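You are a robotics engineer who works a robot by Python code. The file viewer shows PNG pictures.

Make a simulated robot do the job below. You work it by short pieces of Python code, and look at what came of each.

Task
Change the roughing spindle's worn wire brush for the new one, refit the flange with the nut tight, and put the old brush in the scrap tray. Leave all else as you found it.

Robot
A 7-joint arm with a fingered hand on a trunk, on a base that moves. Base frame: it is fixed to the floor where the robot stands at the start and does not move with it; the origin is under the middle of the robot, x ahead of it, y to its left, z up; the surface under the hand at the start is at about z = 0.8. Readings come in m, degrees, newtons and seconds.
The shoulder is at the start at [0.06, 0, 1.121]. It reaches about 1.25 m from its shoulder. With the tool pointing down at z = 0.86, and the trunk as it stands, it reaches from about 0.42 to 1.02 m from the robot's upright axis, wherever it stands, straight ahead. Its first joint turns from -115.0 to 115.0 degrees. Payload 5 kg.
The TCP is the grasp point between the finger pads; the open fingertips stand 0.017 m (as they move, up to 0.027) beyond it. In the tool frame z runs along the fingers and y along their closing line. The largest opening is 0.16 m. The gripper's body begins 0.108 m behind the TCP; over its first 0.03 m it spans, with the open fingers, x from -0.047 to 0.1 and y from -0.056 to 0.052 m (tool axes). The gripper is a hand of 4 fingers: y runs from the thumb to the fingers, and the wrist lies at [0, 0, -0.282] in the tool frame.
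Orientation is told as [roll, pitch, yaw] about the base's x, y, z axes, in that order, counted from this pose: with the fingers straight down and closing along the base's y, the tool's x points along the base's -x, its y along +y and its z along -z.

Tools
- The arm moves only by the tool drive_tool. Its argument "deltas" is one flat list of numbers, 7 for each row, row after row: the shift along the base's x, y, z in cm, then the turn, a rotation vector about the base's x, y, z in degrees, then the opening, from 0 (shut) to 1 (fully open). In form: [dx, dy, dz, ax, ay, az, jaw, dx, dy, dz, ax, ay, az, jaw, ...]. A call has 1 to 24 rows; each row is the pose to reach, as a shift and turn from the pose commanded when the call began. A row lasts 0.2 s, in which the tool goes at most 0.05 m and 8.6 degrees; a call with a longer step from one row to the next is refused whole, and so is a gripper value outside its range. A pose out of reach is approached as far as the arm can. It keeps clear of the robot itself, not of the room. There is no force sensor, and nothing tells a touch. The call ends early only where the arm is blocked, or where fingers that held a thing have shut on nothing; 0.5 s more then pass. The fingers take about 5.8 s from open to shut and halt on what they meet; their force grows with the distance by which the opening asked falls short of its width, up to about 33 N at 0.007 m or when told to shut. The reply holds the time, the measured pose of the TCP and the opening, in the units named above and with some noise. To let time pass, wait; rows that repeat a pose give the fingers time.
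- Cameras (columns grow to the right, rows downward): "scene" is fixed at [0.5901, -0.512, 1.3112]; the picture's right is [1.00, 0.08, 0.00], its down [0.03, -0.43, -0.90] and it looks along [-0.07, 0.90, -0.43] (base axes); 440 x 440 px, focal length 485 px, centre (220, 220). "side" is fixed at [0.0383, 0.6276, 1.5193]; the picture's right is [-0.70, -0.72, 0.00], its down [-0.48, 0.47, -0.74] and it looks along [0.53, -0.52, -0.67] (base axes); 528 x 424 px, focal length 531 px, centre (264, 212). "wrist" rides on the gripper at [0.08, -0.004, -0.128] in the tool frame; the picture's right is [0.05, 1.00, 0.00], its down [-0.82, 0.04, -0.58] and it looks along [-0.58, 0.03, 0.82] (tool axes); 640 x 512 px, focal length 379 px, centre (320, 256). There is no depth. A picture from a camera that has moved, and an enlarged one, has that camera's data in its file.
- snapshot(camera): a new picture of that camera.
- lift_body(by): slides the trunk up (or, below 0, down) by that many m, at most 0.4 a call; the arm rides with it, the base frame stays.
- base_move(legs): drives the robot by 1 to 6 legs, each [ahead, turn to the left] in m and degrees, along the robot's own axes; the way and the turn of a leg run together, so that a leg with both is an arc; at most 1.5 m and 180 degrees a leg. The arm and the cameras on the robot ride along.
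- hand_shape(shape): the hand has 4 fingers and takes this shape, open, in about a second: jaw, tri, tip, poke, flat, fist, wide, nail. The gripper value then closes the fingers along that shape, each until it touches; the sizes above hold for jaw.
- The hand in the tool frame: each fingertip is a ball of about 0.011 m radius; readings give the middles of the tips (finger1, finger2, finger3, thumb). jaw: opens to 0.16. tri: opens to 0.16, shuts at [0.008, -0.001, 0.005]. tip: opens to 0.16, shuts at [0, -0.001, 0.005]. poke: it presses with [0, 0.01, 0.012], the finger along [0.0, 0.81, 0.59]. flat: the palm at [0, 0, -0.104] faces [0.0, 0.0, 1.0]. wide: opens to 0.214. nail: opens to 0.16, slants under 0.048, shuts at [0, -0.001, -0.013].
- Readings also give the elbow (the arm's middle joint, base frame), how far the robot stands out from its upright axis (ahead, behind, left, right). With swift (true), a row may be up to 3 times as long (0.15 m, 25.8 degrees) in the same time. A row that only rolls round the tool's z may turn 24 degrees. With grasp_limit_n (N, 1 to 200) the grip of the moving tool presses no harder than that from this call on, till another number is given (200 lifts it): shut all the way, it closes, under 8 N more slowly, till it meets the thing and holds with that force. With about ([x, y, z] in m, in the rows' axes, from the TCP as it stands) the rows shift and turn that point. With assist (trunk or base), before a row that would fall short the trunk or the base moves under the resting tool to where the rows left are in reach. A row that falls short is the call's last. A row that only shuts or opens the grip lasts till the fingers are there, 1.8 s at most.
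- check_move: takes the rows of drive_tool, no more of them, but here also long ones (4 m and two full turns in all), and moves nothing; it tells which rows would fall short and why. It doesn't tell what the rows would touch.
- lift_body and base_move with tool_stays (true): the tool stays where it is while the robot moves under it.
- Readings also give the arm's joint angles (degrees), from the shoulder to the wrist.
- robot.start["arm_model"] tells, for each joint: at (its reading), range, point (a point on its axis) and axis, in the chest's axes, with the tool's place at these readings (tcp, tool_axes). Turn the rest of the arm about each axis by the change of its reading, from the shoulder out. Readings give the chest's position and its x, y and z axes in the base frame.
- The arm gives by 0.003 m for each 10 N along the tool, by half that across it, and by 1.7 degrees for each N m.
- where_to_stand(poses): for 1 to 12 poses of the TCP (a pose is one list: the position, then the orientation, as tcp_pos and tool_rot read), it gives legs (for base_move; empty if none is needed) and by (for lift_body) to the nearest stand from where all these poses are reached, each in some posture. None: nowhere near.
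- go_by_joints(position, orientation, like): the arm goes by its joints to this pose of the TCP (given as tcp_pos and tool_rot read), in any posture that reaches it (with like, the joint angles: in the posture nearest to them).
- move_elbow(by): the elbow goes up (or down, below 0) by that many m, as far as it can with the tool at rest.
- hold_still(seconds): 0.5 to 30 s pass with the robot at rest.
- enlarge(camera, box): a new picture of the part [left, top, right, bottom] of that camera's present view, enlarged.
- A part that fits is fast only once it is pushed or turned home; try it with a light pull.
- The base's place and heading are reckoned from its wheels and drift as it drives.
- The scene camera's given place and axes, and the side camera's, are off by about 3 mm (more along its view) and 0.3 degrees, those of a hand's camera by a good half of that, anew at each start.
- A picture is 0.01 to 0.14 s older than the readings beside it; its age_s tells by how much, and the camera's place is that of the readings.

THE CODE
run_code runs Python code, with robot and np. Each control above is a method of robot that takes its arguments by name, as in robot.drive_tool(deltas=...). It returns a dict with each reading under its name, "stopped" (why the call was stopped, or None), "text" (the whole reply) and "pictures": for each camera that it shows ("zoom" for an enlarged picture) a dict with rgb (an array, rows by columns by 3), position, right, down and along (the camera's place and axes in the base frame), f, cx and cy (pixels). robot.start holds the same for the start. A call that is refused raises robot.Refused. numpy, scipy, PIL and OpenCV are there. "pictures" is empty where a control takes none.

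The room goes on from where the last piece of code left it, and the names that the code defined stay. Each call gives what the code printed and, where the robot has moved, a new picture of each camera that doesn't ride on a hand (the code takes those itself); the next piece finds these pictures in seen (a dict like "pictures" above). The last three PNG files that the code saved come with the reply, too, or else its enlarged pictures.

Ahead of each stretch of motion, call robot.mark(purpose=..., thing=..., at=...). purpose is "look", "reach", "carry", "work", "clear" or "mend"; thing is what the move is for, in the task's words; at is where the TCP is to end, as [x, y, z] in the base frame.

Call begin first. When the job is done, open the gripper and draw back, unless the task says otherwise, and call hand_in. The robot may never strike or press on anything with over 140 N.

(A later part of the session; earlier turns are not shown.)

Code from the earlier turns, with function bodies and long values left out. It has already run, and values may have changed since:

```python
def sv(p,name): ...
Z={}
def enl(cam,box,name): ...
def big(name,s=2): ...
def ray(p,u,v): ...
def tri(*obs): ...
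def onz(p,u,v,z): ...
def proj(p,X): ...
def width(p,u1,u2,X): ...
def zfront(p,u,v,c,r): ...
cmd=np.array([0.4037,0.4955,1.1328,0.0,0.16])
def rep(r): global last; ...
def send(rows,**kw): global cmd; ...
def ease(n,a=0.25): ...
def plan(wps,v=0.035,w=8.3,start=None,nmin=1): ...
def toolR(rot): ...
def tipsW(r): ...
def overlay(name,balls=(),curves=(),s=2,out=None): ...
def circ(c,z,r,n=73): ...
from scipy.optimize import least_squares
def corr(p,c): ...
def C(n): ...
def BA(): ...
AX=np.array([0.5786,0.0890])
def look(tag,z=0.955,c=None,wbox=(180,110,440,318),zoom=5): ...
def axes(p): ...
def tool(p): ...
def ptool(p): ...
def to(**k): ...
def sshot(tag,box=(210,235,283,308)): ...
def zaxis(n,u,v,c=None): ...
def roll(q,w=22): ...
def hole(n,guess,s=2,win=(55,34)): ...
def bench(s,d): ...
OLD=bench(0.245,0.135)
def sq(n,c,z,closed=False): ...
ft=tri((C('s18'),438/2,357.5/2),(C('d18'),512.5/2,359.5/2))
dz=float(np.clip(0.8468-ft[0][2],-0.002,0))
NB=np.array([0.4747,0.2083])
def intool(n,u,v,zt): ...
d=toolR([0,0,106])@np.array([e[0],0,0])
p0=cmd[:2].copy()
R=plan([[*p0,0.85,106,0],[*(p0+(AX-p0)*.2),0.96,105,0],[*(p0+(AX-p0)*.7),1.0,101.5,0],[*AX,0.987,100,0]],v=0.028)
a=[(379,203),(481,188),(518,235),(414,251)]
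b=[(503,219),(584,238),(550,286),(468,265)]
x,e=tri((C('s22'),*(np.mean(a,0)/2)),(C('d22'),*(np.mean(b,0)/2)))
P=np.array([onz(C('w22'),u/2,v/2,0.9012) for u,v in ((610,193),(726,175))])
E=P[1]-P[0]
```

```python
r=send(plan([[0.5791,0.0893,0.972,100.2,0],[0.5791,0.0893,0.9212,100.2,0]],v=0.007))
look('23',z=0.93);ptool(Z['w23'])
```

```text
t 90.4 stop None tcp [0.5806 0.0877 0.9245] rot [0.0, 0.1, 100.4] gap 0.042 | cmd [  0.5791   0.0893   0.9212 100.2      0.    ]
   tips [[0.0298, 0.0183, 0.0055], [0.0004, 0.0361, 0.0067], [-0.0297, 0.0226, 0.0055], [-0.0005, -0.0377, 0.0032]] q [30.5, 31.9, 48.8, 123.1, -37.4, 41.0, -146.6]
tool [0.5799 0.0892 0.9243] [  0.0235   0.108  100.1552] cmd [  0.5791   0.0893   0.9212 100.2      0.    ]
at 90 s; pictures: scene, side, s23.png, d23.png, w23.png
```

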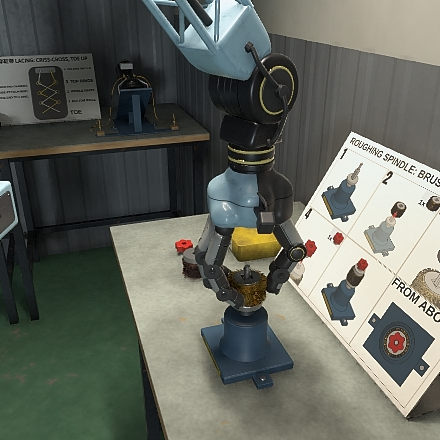

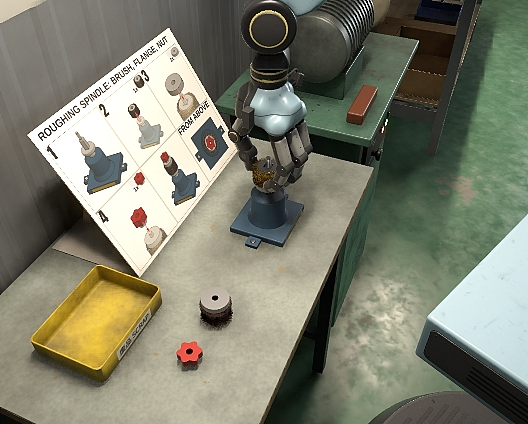

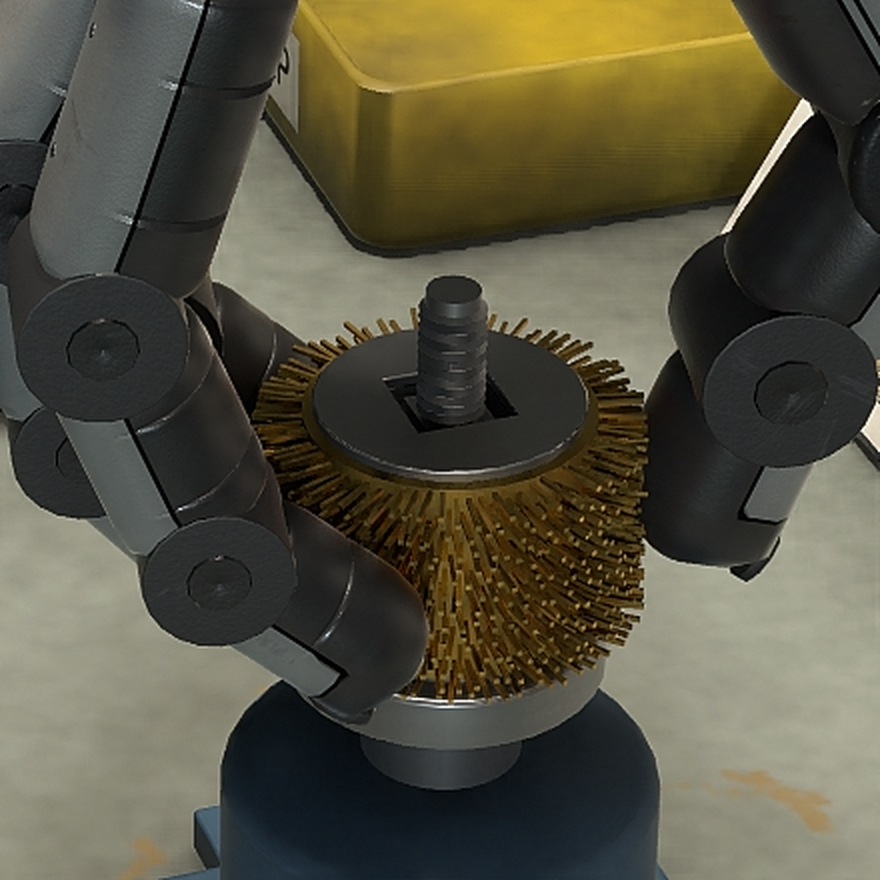

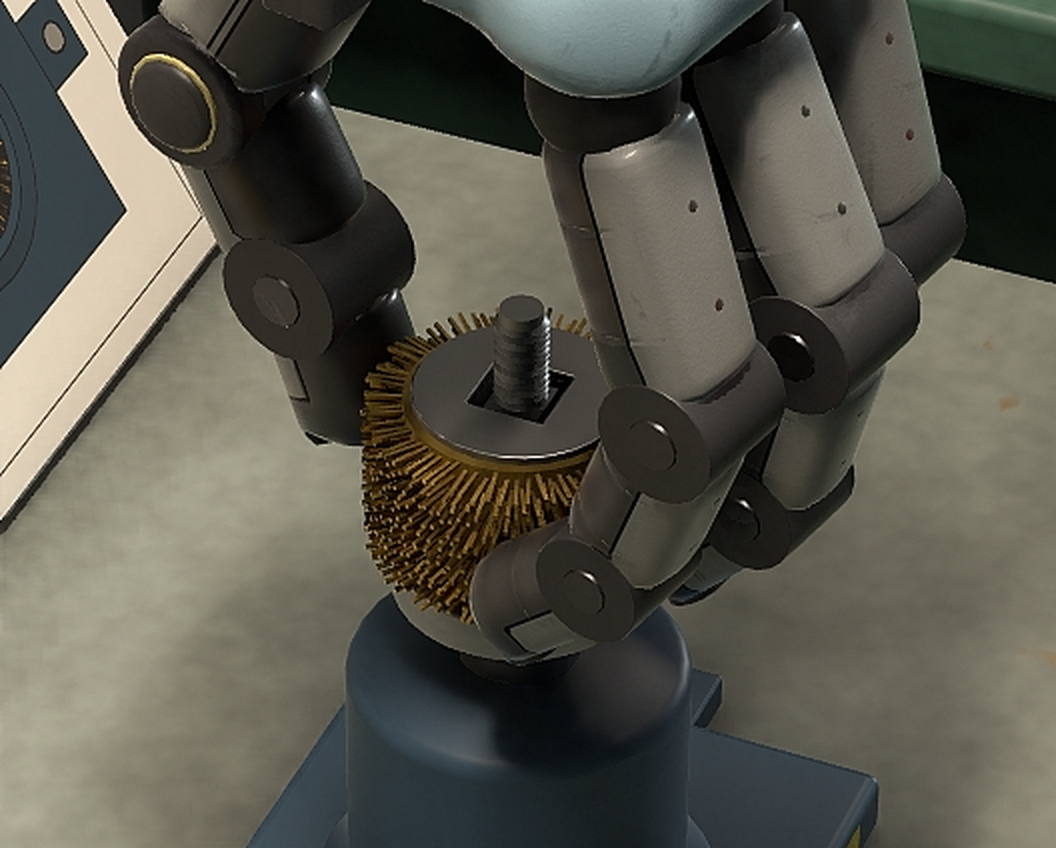

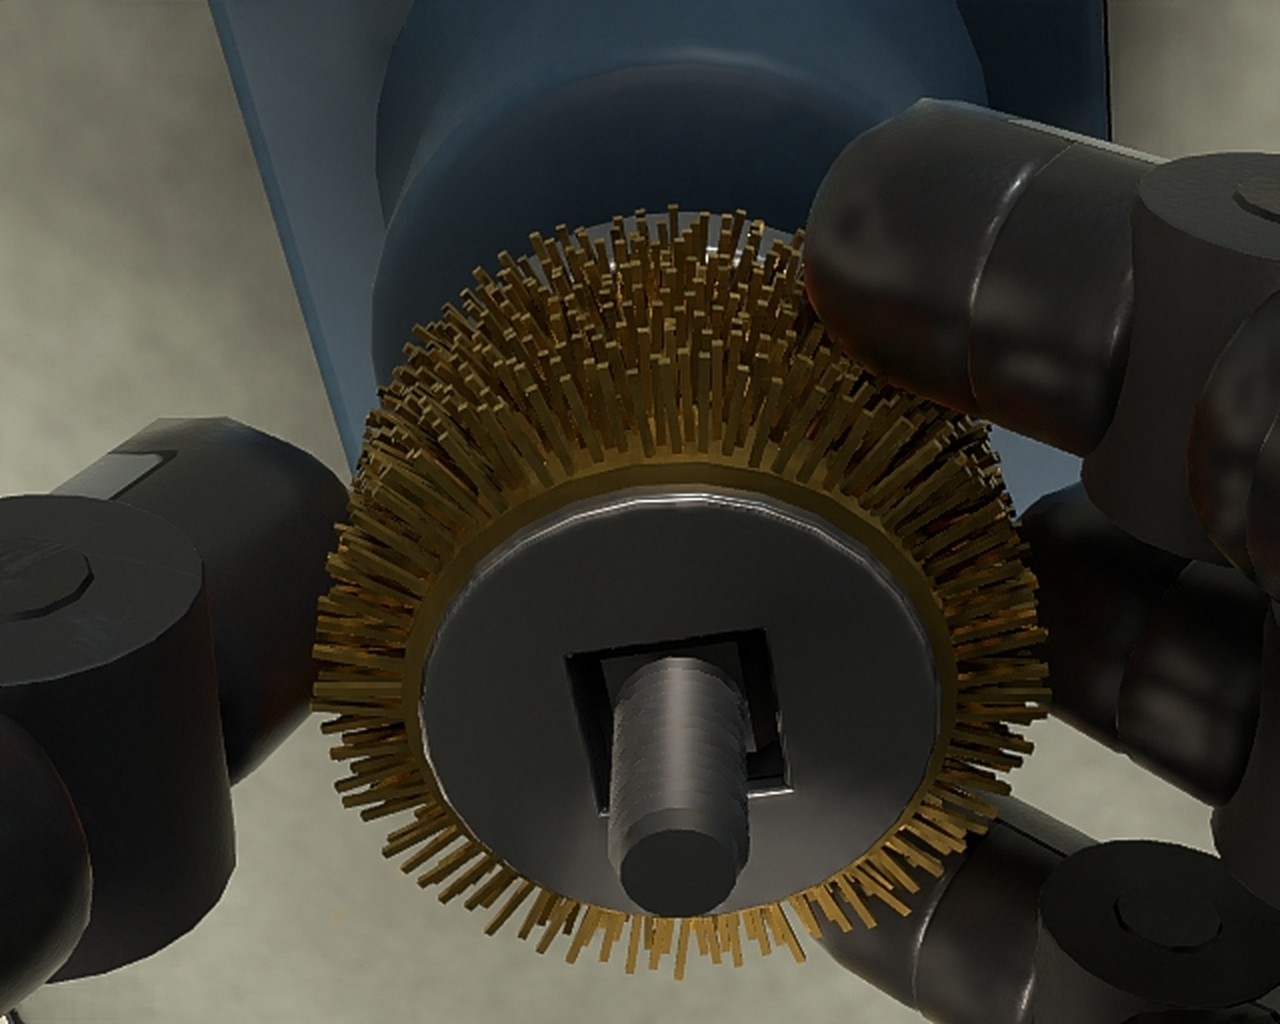

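```python
print('brush top',tri((C('s23'),450/2,397/2),(C('d23'),521/2,389.5/2)))
FLv=onz(C('d20'),62/2,675/2,0.8468);print(FLv)
FL=FLv[:2]+[-0.001,0.0005]
robot.mark(purpose='clear',thing='new wire brush',at=[*AX,0.985])
r=send([to(z=0.9235),to(z=0.9235,g=0.076)])
robot.mark(purpose='reach',thing='flange',at=[*FL,0.851])
R=plan([[*AX,0.97,100,.076],[*(AX+(FL-AX)*.25),0.99,103,.074],[*(AX+(FL-AX)*.88),0.92,111,.066],[*FL,0.878,112,.066],[*FL,0.8505,112,.066]],v=0.03)
r=send(R)
look('24',z=0.84,c=FL);ptool(Z['w24'])
```

```text
brush top (array([0.5795, 0.0893, 0.9375]), [0.0001, 0.0001])
[0.4747 0.3114 0.8468]
t 92.3 stop None tcp [0.5808 0.0879 0.9243] rot [-0.1, 0.1, 100.3] gap 0.0784 | cmd [  0.5791   0.0893   0.9235 100.2      0.076 ]
   tips [[0.0297, 0.0486, 0.0072], [-0.0001, 0.0499, 0.0059], [-0.029, 0.0498, 0.005], [0.0001, -0.053, 0.0037]] q [30.4, 31.8, 48.7, 123.1, -37.5, 40.9, -146.5]
t 95.6 stop None tcp [0.4752 0.311  0.8508] rot [0.0, 0.1, 112.0] gap 0.0666 | cmd [  0.4737   0.3119   0.8505 112.       0.066 ]
   tips [[0.03, 0.0439, 0.0065], [-0.0001, 0.0434, 0.0064], [-0.0301, 0.0445, 0.0058], [-0.0001, -0.0455, 0.0037]] q [-1.1, 38.1, 43.1, 125.4, -48.0, 34.7, -121.9]
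tool [0.4738 0.3114 0.853 ] [  0.1024   0.097  111.8727] cmd [  0.4737   0.3119   0.8505 112.       0.066 ]
at 96 s; pictures: scene, side, s24.png, d24.png, w24.png
```

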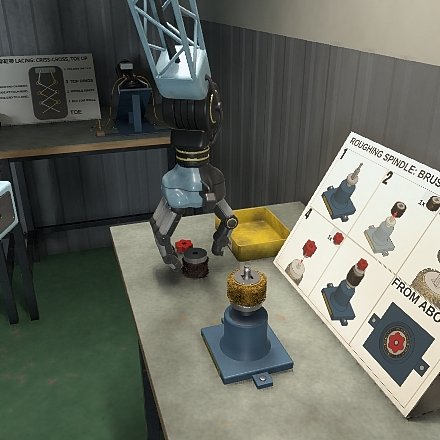

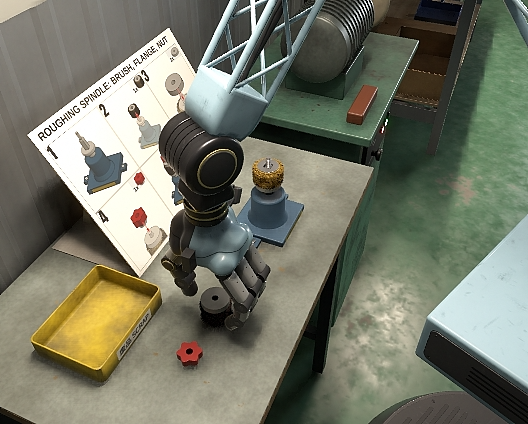

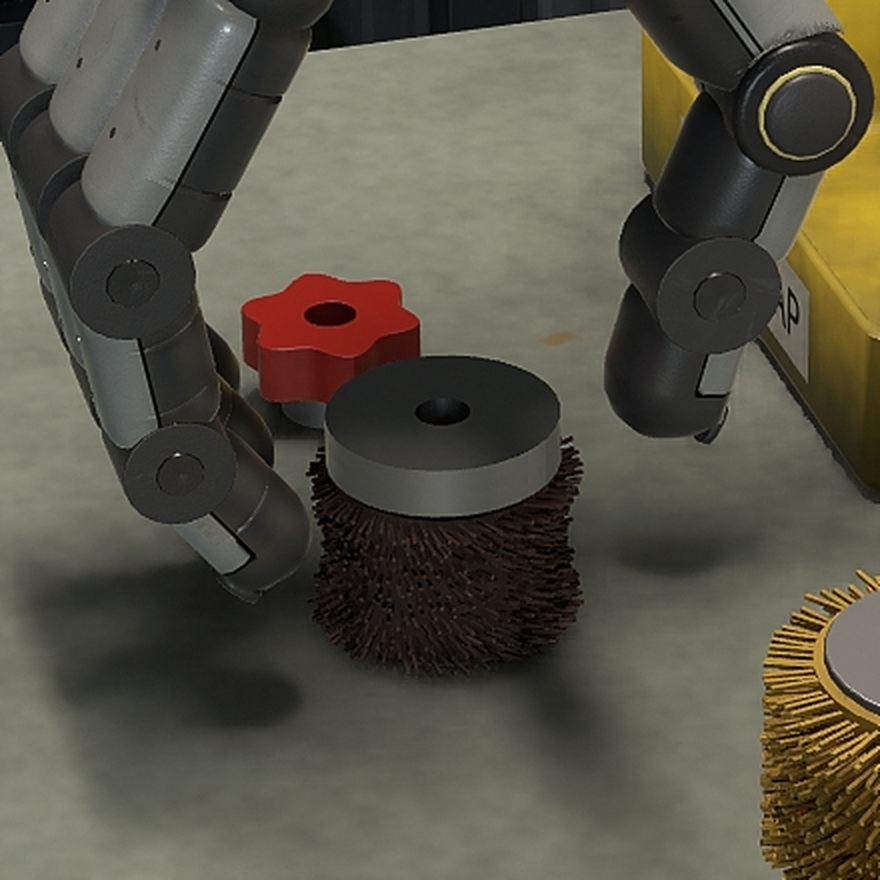

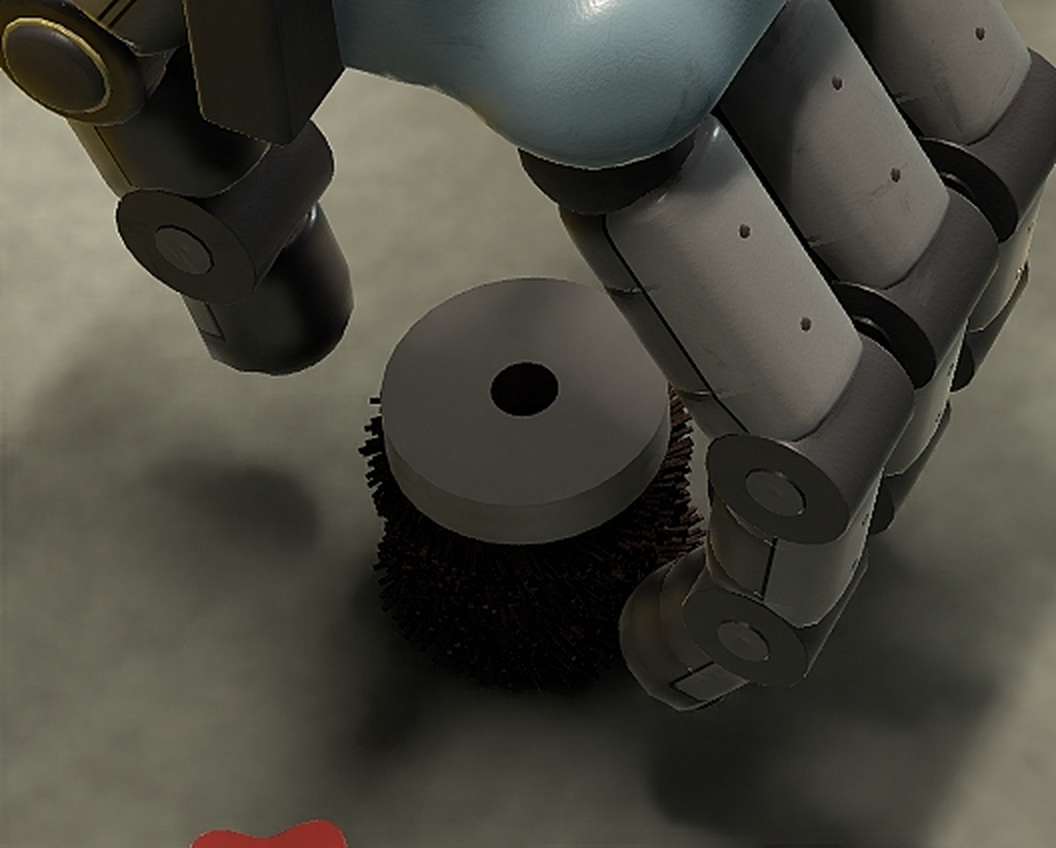

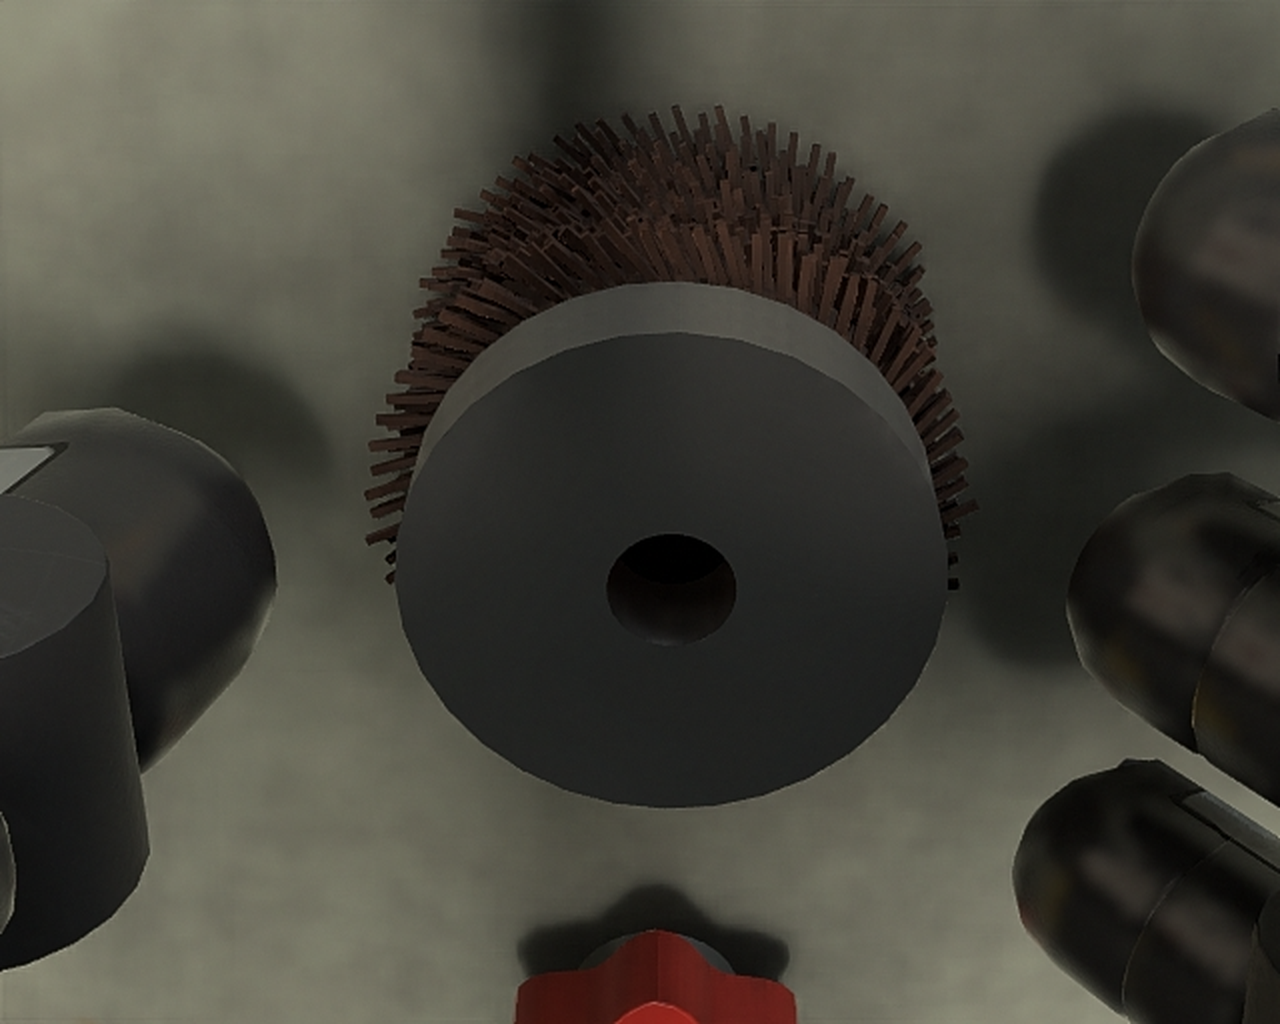

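```python
def fitc(n,pts,rad):
    def f(x):
        return [np.linalg.norm(intool(n,u,v,x[2])[:2]-x[:2])-rad for u,v in pts]
    s=least_squares(f,[0,0,0],x_scale=.001);return s.x
print(fitc('w15',[(351,790),(987,790),(669,521),(669,1027)],.023))
e=fitc('w24',[(397,575),(948,575),(672,332),(672,807)],.023);print(e,intool('w24',671.5,589.5,e[2]))
```

```text
[-0.0017 -0.0004 -0.0214]
[-0.     -0.0005  0.0051] [-0.     -0.0006  0.0051]
at 96 s; pictures: none, as the robot has not moved
```

```python
r=send([to(dz=-0.0008,g=0.06),to(dz=-0.0008,g=0)],grasp_limit_n=22)
look('25',z=0.84,c=FL)
```

```text
t 99.1 stop None tcp [0.4755 0.3105 0.8507] rot [-0.2, 0.1, 111.9] gap 0.029 | cmd [  0.4737   0.3119   0.8497 112.       0.    ]
   tips [[0.0302, 0.0083, 0.0057], [-0.0005, 0.0304, 0.0056], [-0.0296, 0.0145, 0.0058], [-0.001, -0.0308, 0.0035]] q [-1.1, 38.0, 43.0, 125.5, -48.2, 34.4, -121.8]
at 99 s; pictures: scene, side, s25.png, d25.png, w25.png
```

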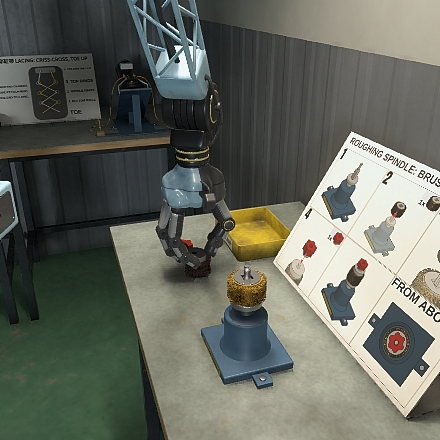

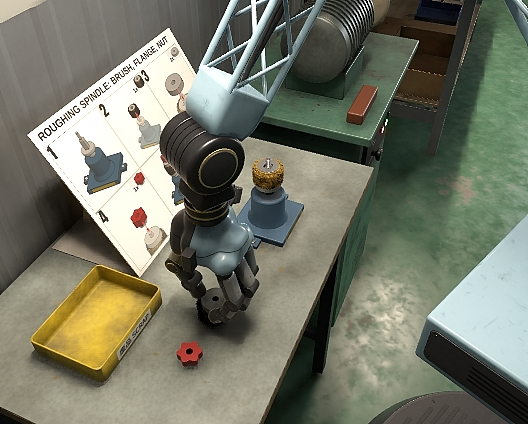

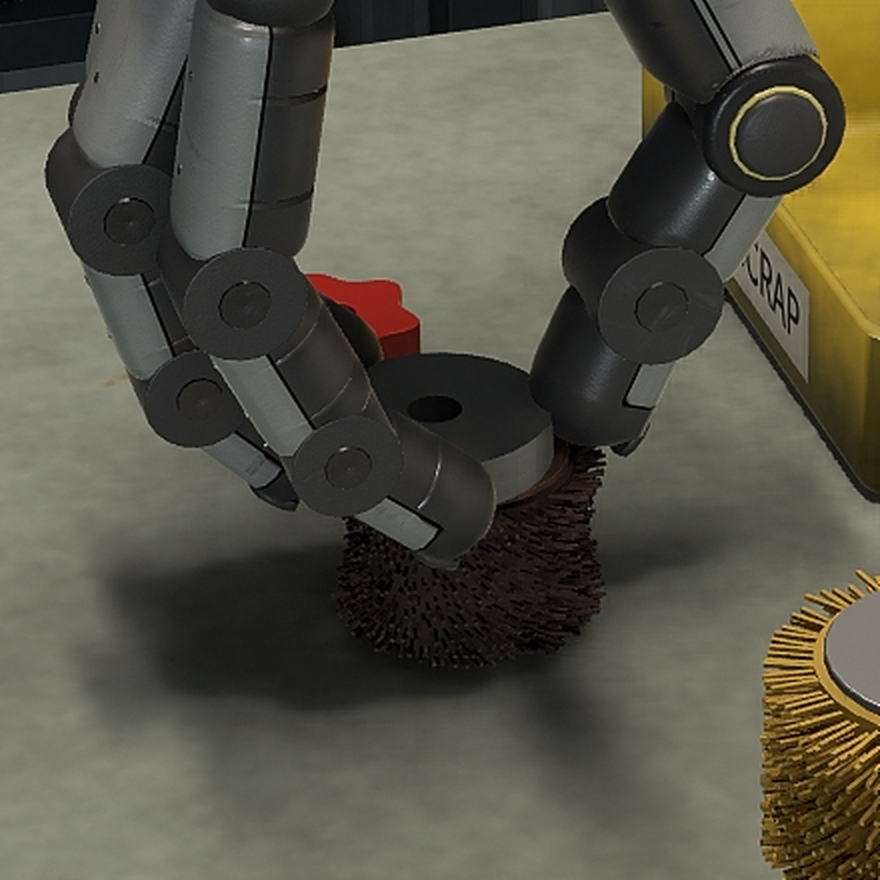

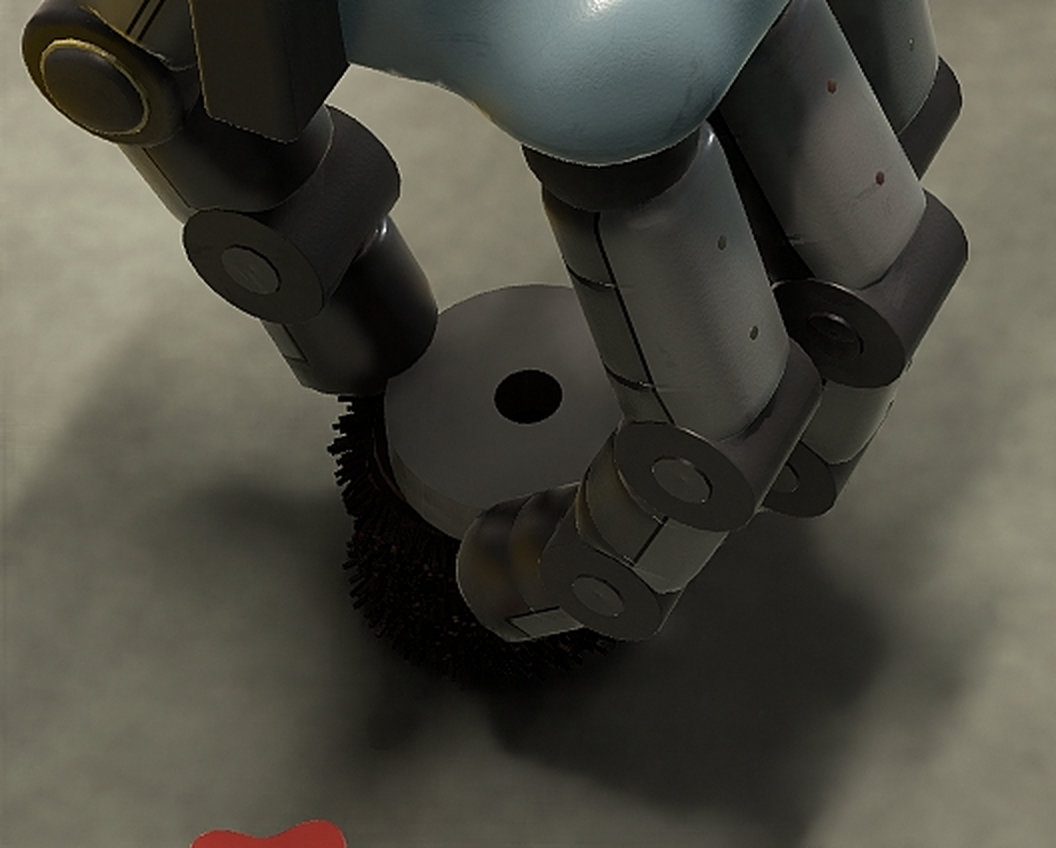

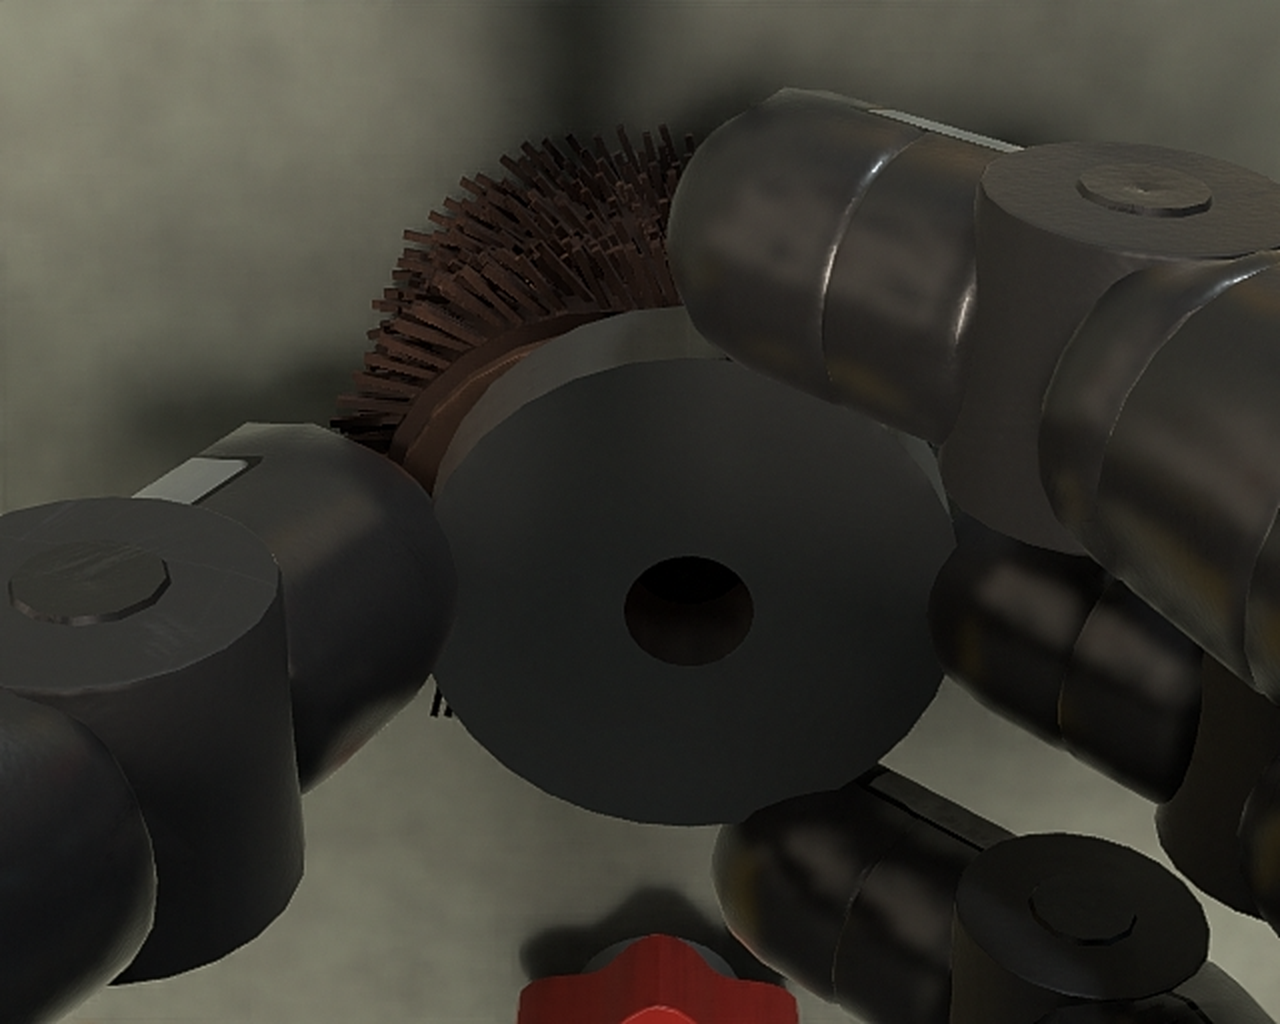

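```python
robot.mark(purpose='carry',thing='flange',at=[*AX,0.95])
r=send(plan([to(z=0.875)],v=0.01))
look('26',z=0.86,c=FL)
```

```text
t 100.2 stop None tcp [0.4742 0.311  0.875 ] rot [0.0, 0.1, 111.9] gap 0.0267 | cmd [  0.4737   0.3119   0.875  112.       0.    ]
   tips [[0.0299, 0.0068, 0.0065], [-0.0002, 0.0297, 0.0068], [-0.0297, 0.0137, 0.0063], [-0.001, -0.0308, 0.0035]] q [1.1, 36.1, 45.9, 125.3, -45.2, 36.8, -124.4]
at 100 s; pictures: scene, side, s26.png, d26.png, w26.png
```

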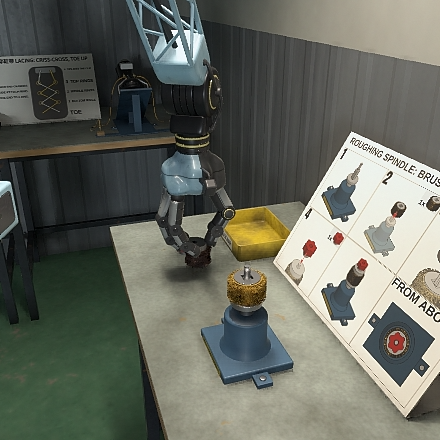

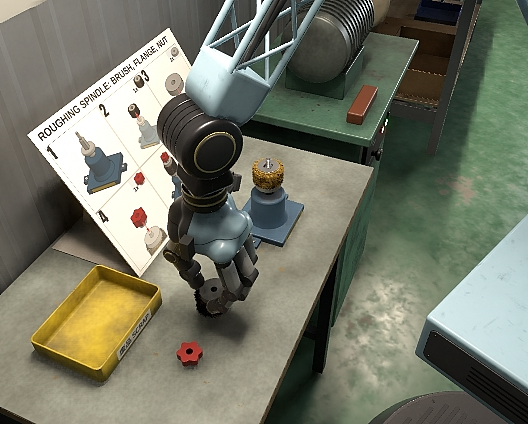

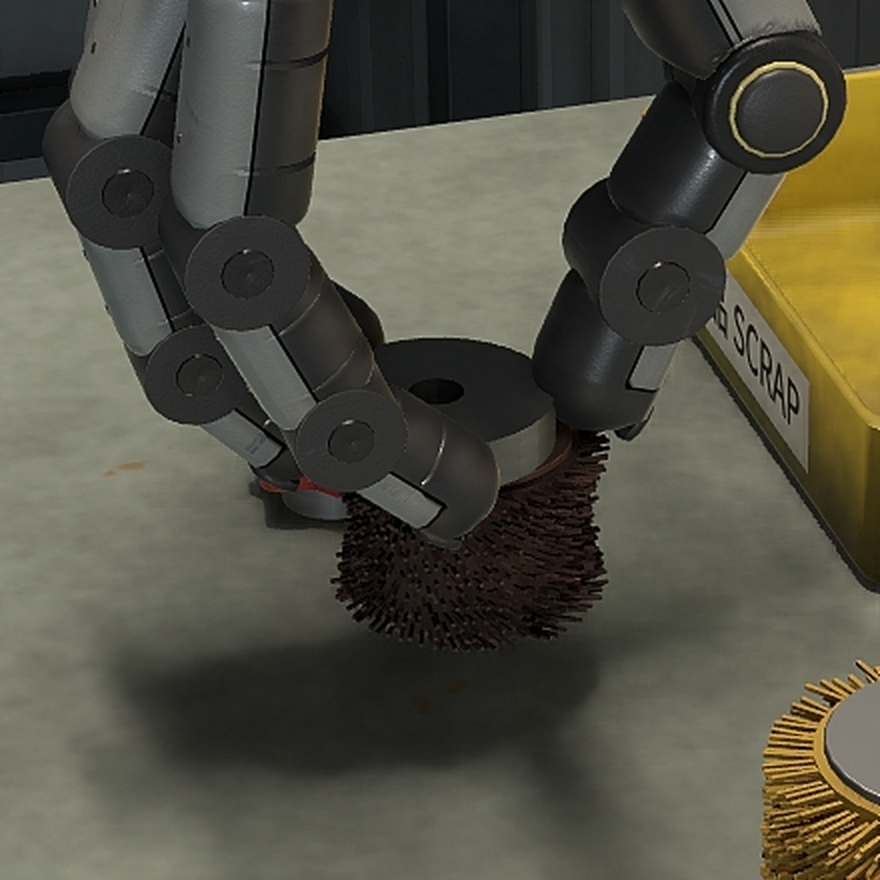

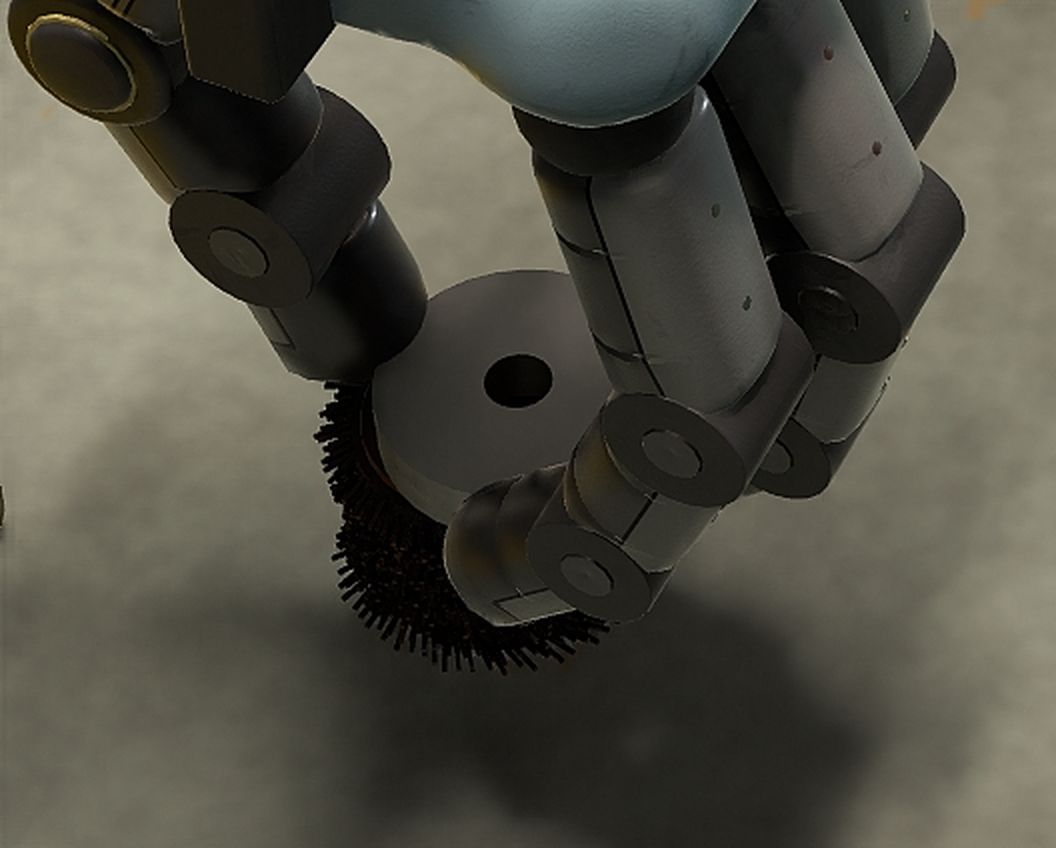

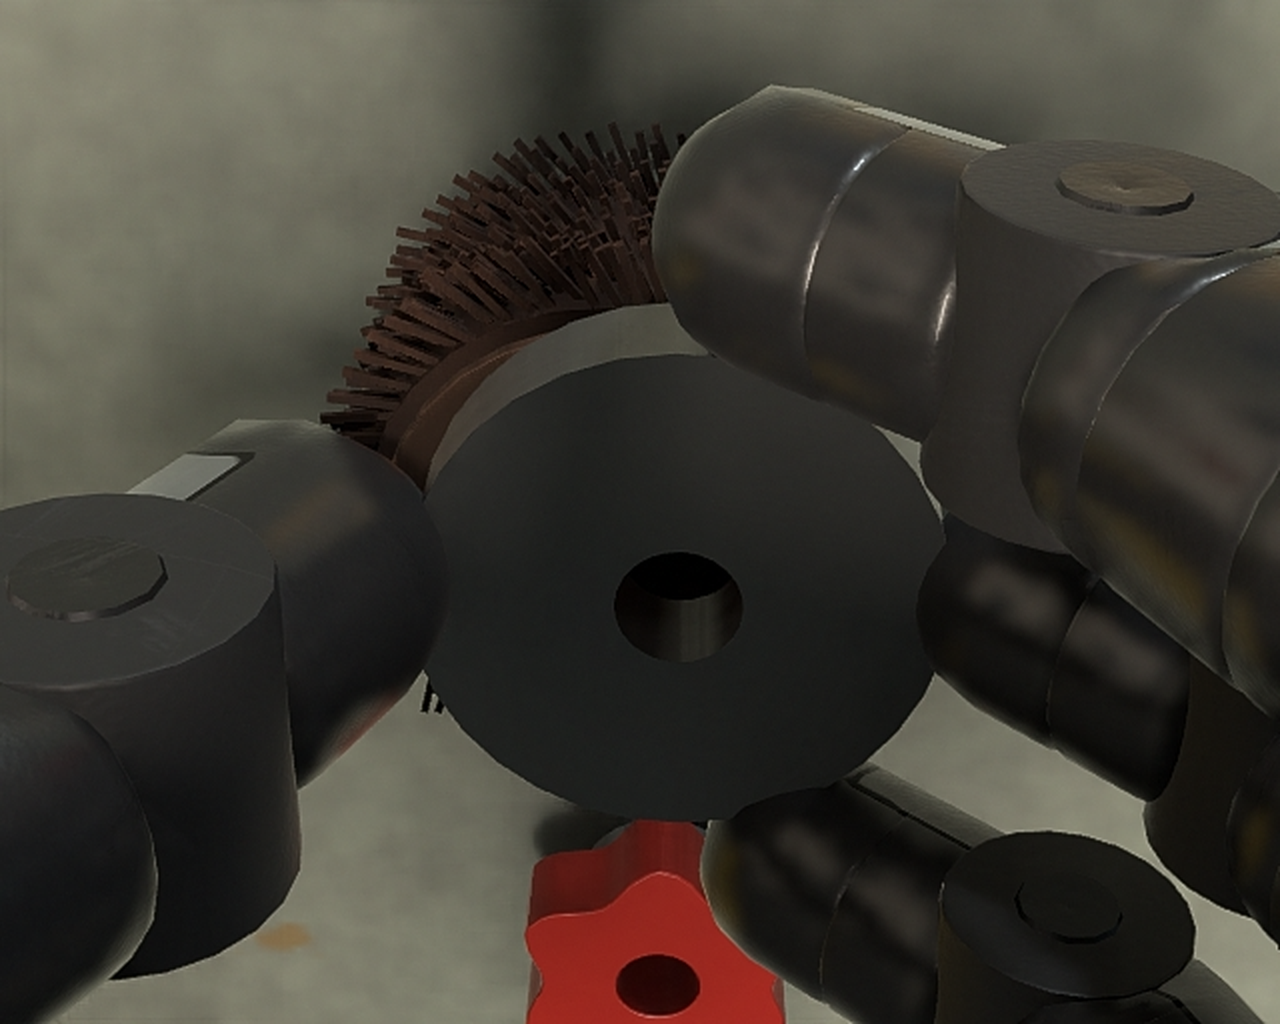

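```python
robot.mark(purpose='mend',thing='flange',at=[*FL,0.8525])
r=send(plan([to(z=0.8493)],v=0.01))
r=send([to(g=0.058)])
look('27',z=0.84,c=FL)
```

```text
t 101.1 stop None tcp [0.4746 0.3115 0.8515] rot [0.0, 0.1, 111.9] gap 0.0267 | cmd [  0.4737   0.3119   0.8493 112.       0.    ]
   tips [[0.0299, 0.0068, 0.0065], [-0.0002, 0.0297, 0.0068], [-0.03, 0.0143, 0.0075], [-0.001, -0.0308, 0.0035]] q [-1.1, 38.1, 43.1, 125.3, -48.0, 34.8, -122.0]
t 102.4 stop None tcp [0.4751 0.3105 0.8491] rot [0.0, 0.1, 111.9] gap 0.0592 | cmd [  0.4737   0.3119   0.8493 112.       0.058 ]
   tips [[0.0295, 0.0393, 0.0064], [0.0002, 0.04, 0.0061], [-0.0309, 0.0384, 0.0065], [-0.0004, -0.0428, 0.0043]] q [-1.2, 38.2, 42.9, 125.4, -48.2, 34.5, -121.9]
at 102 s; pictures: scene, side, s27.png, d27.png, w27.png
```

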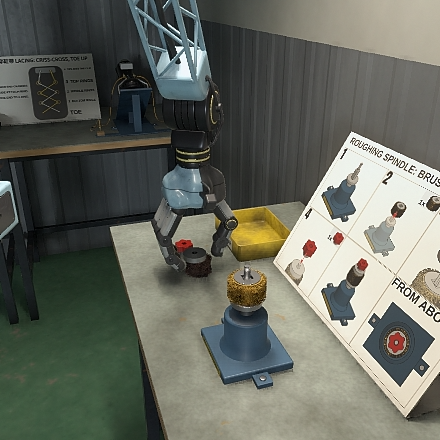

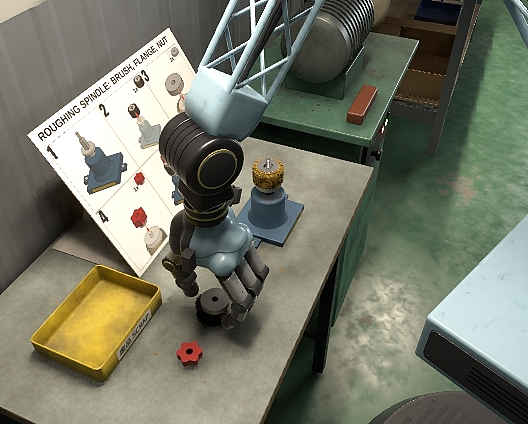

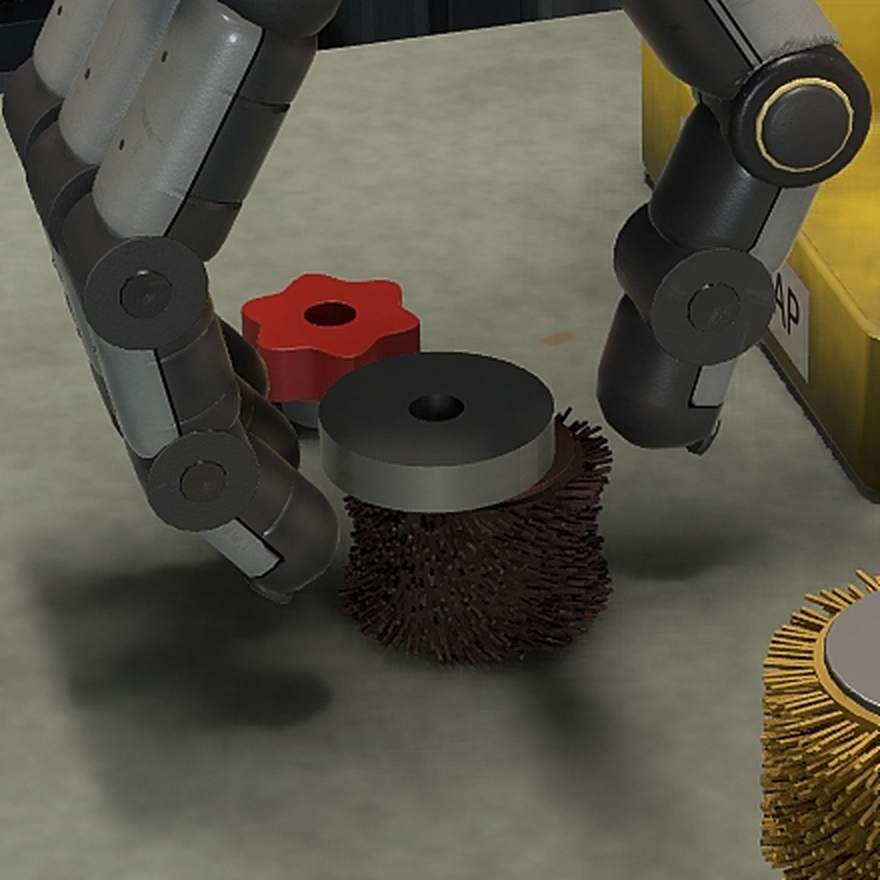

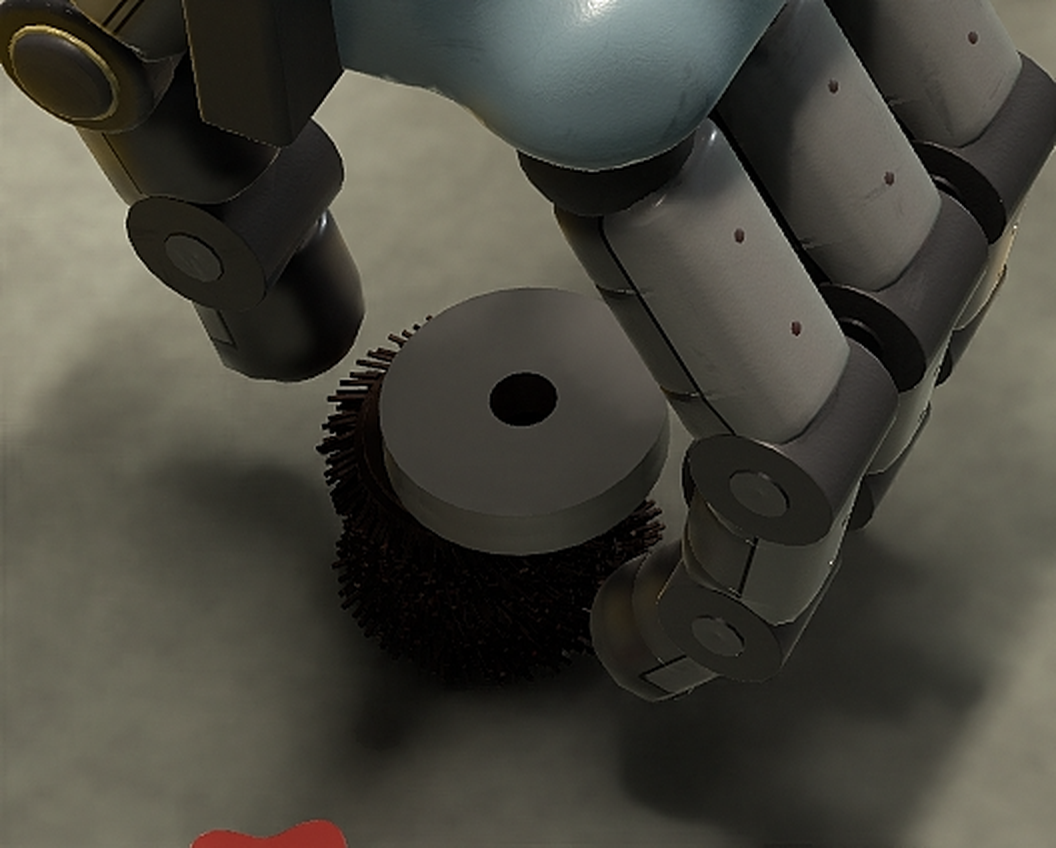

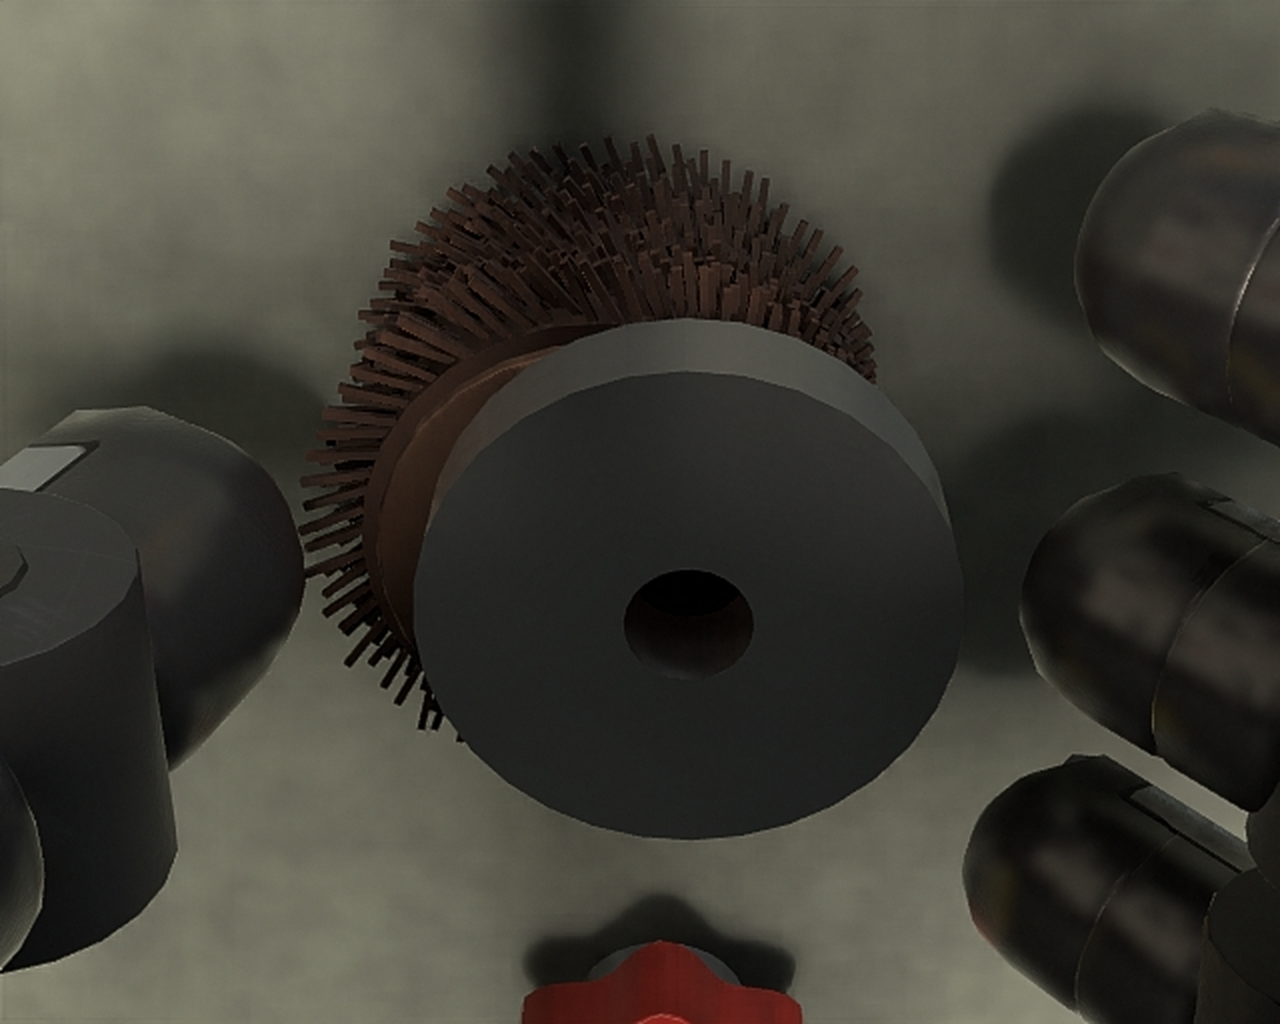

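```python
e=intool('w27',689,625,0.0035);print(e)
d=toolR([0,0,112])@np.array([e[0],e[1]+0.0003,0])
q=to(dx=d[0],dy=d[1],z=0.8528,g=0.054);q2=q.copy();q2[4]=0.034
r=send([q,q2],grasp_limit_n=10)
look('28',z=0.84,c=FL)
r=send(plan([to(z=0.868)],v=0.007))
look('29',z=0.85,c=FL)
```

```text
[-0.0025  0.001   0.0035]
t 104.3 stop None tcp [0.4727 0.3121 0.8533] rot [0.0, 0.1, 111.9] gap 0.0361 | cmd [  0.4716   0.3136   0.8528 112.       0.034 ]
   tips [[0.03, 0.0249, 0.0048], [-0.0002, 0.0305, 0.0078], [-0.0301, 0.0236, 0.0049], [-0.0002, -0.0306, 0.0047]] q [-1.2, 37.9, 43.3, 125.4, -47.8, 34.8, -121.9]
t 105.5 stop None tcp [0.4725 0.3129 0.8685] rot [0.0, 0.1, 111.9] gap 0.033 | cmd [  0.4716   0.3136   0.868  112.       0.034 ]
   tips [[0.0297, 0.0258, 0.006], [-0.0008, 0.0261, 0.0063], [-0.0292, 0.0257, 0.006], [0.0004, -0.0279, 0.0026]] q [0.2, 36.6, 45.2, 125.3, -45.9, 36.2, -123.4]
at 105 s; pictures: scene, side, s29.png, d29.png, w29.png
```

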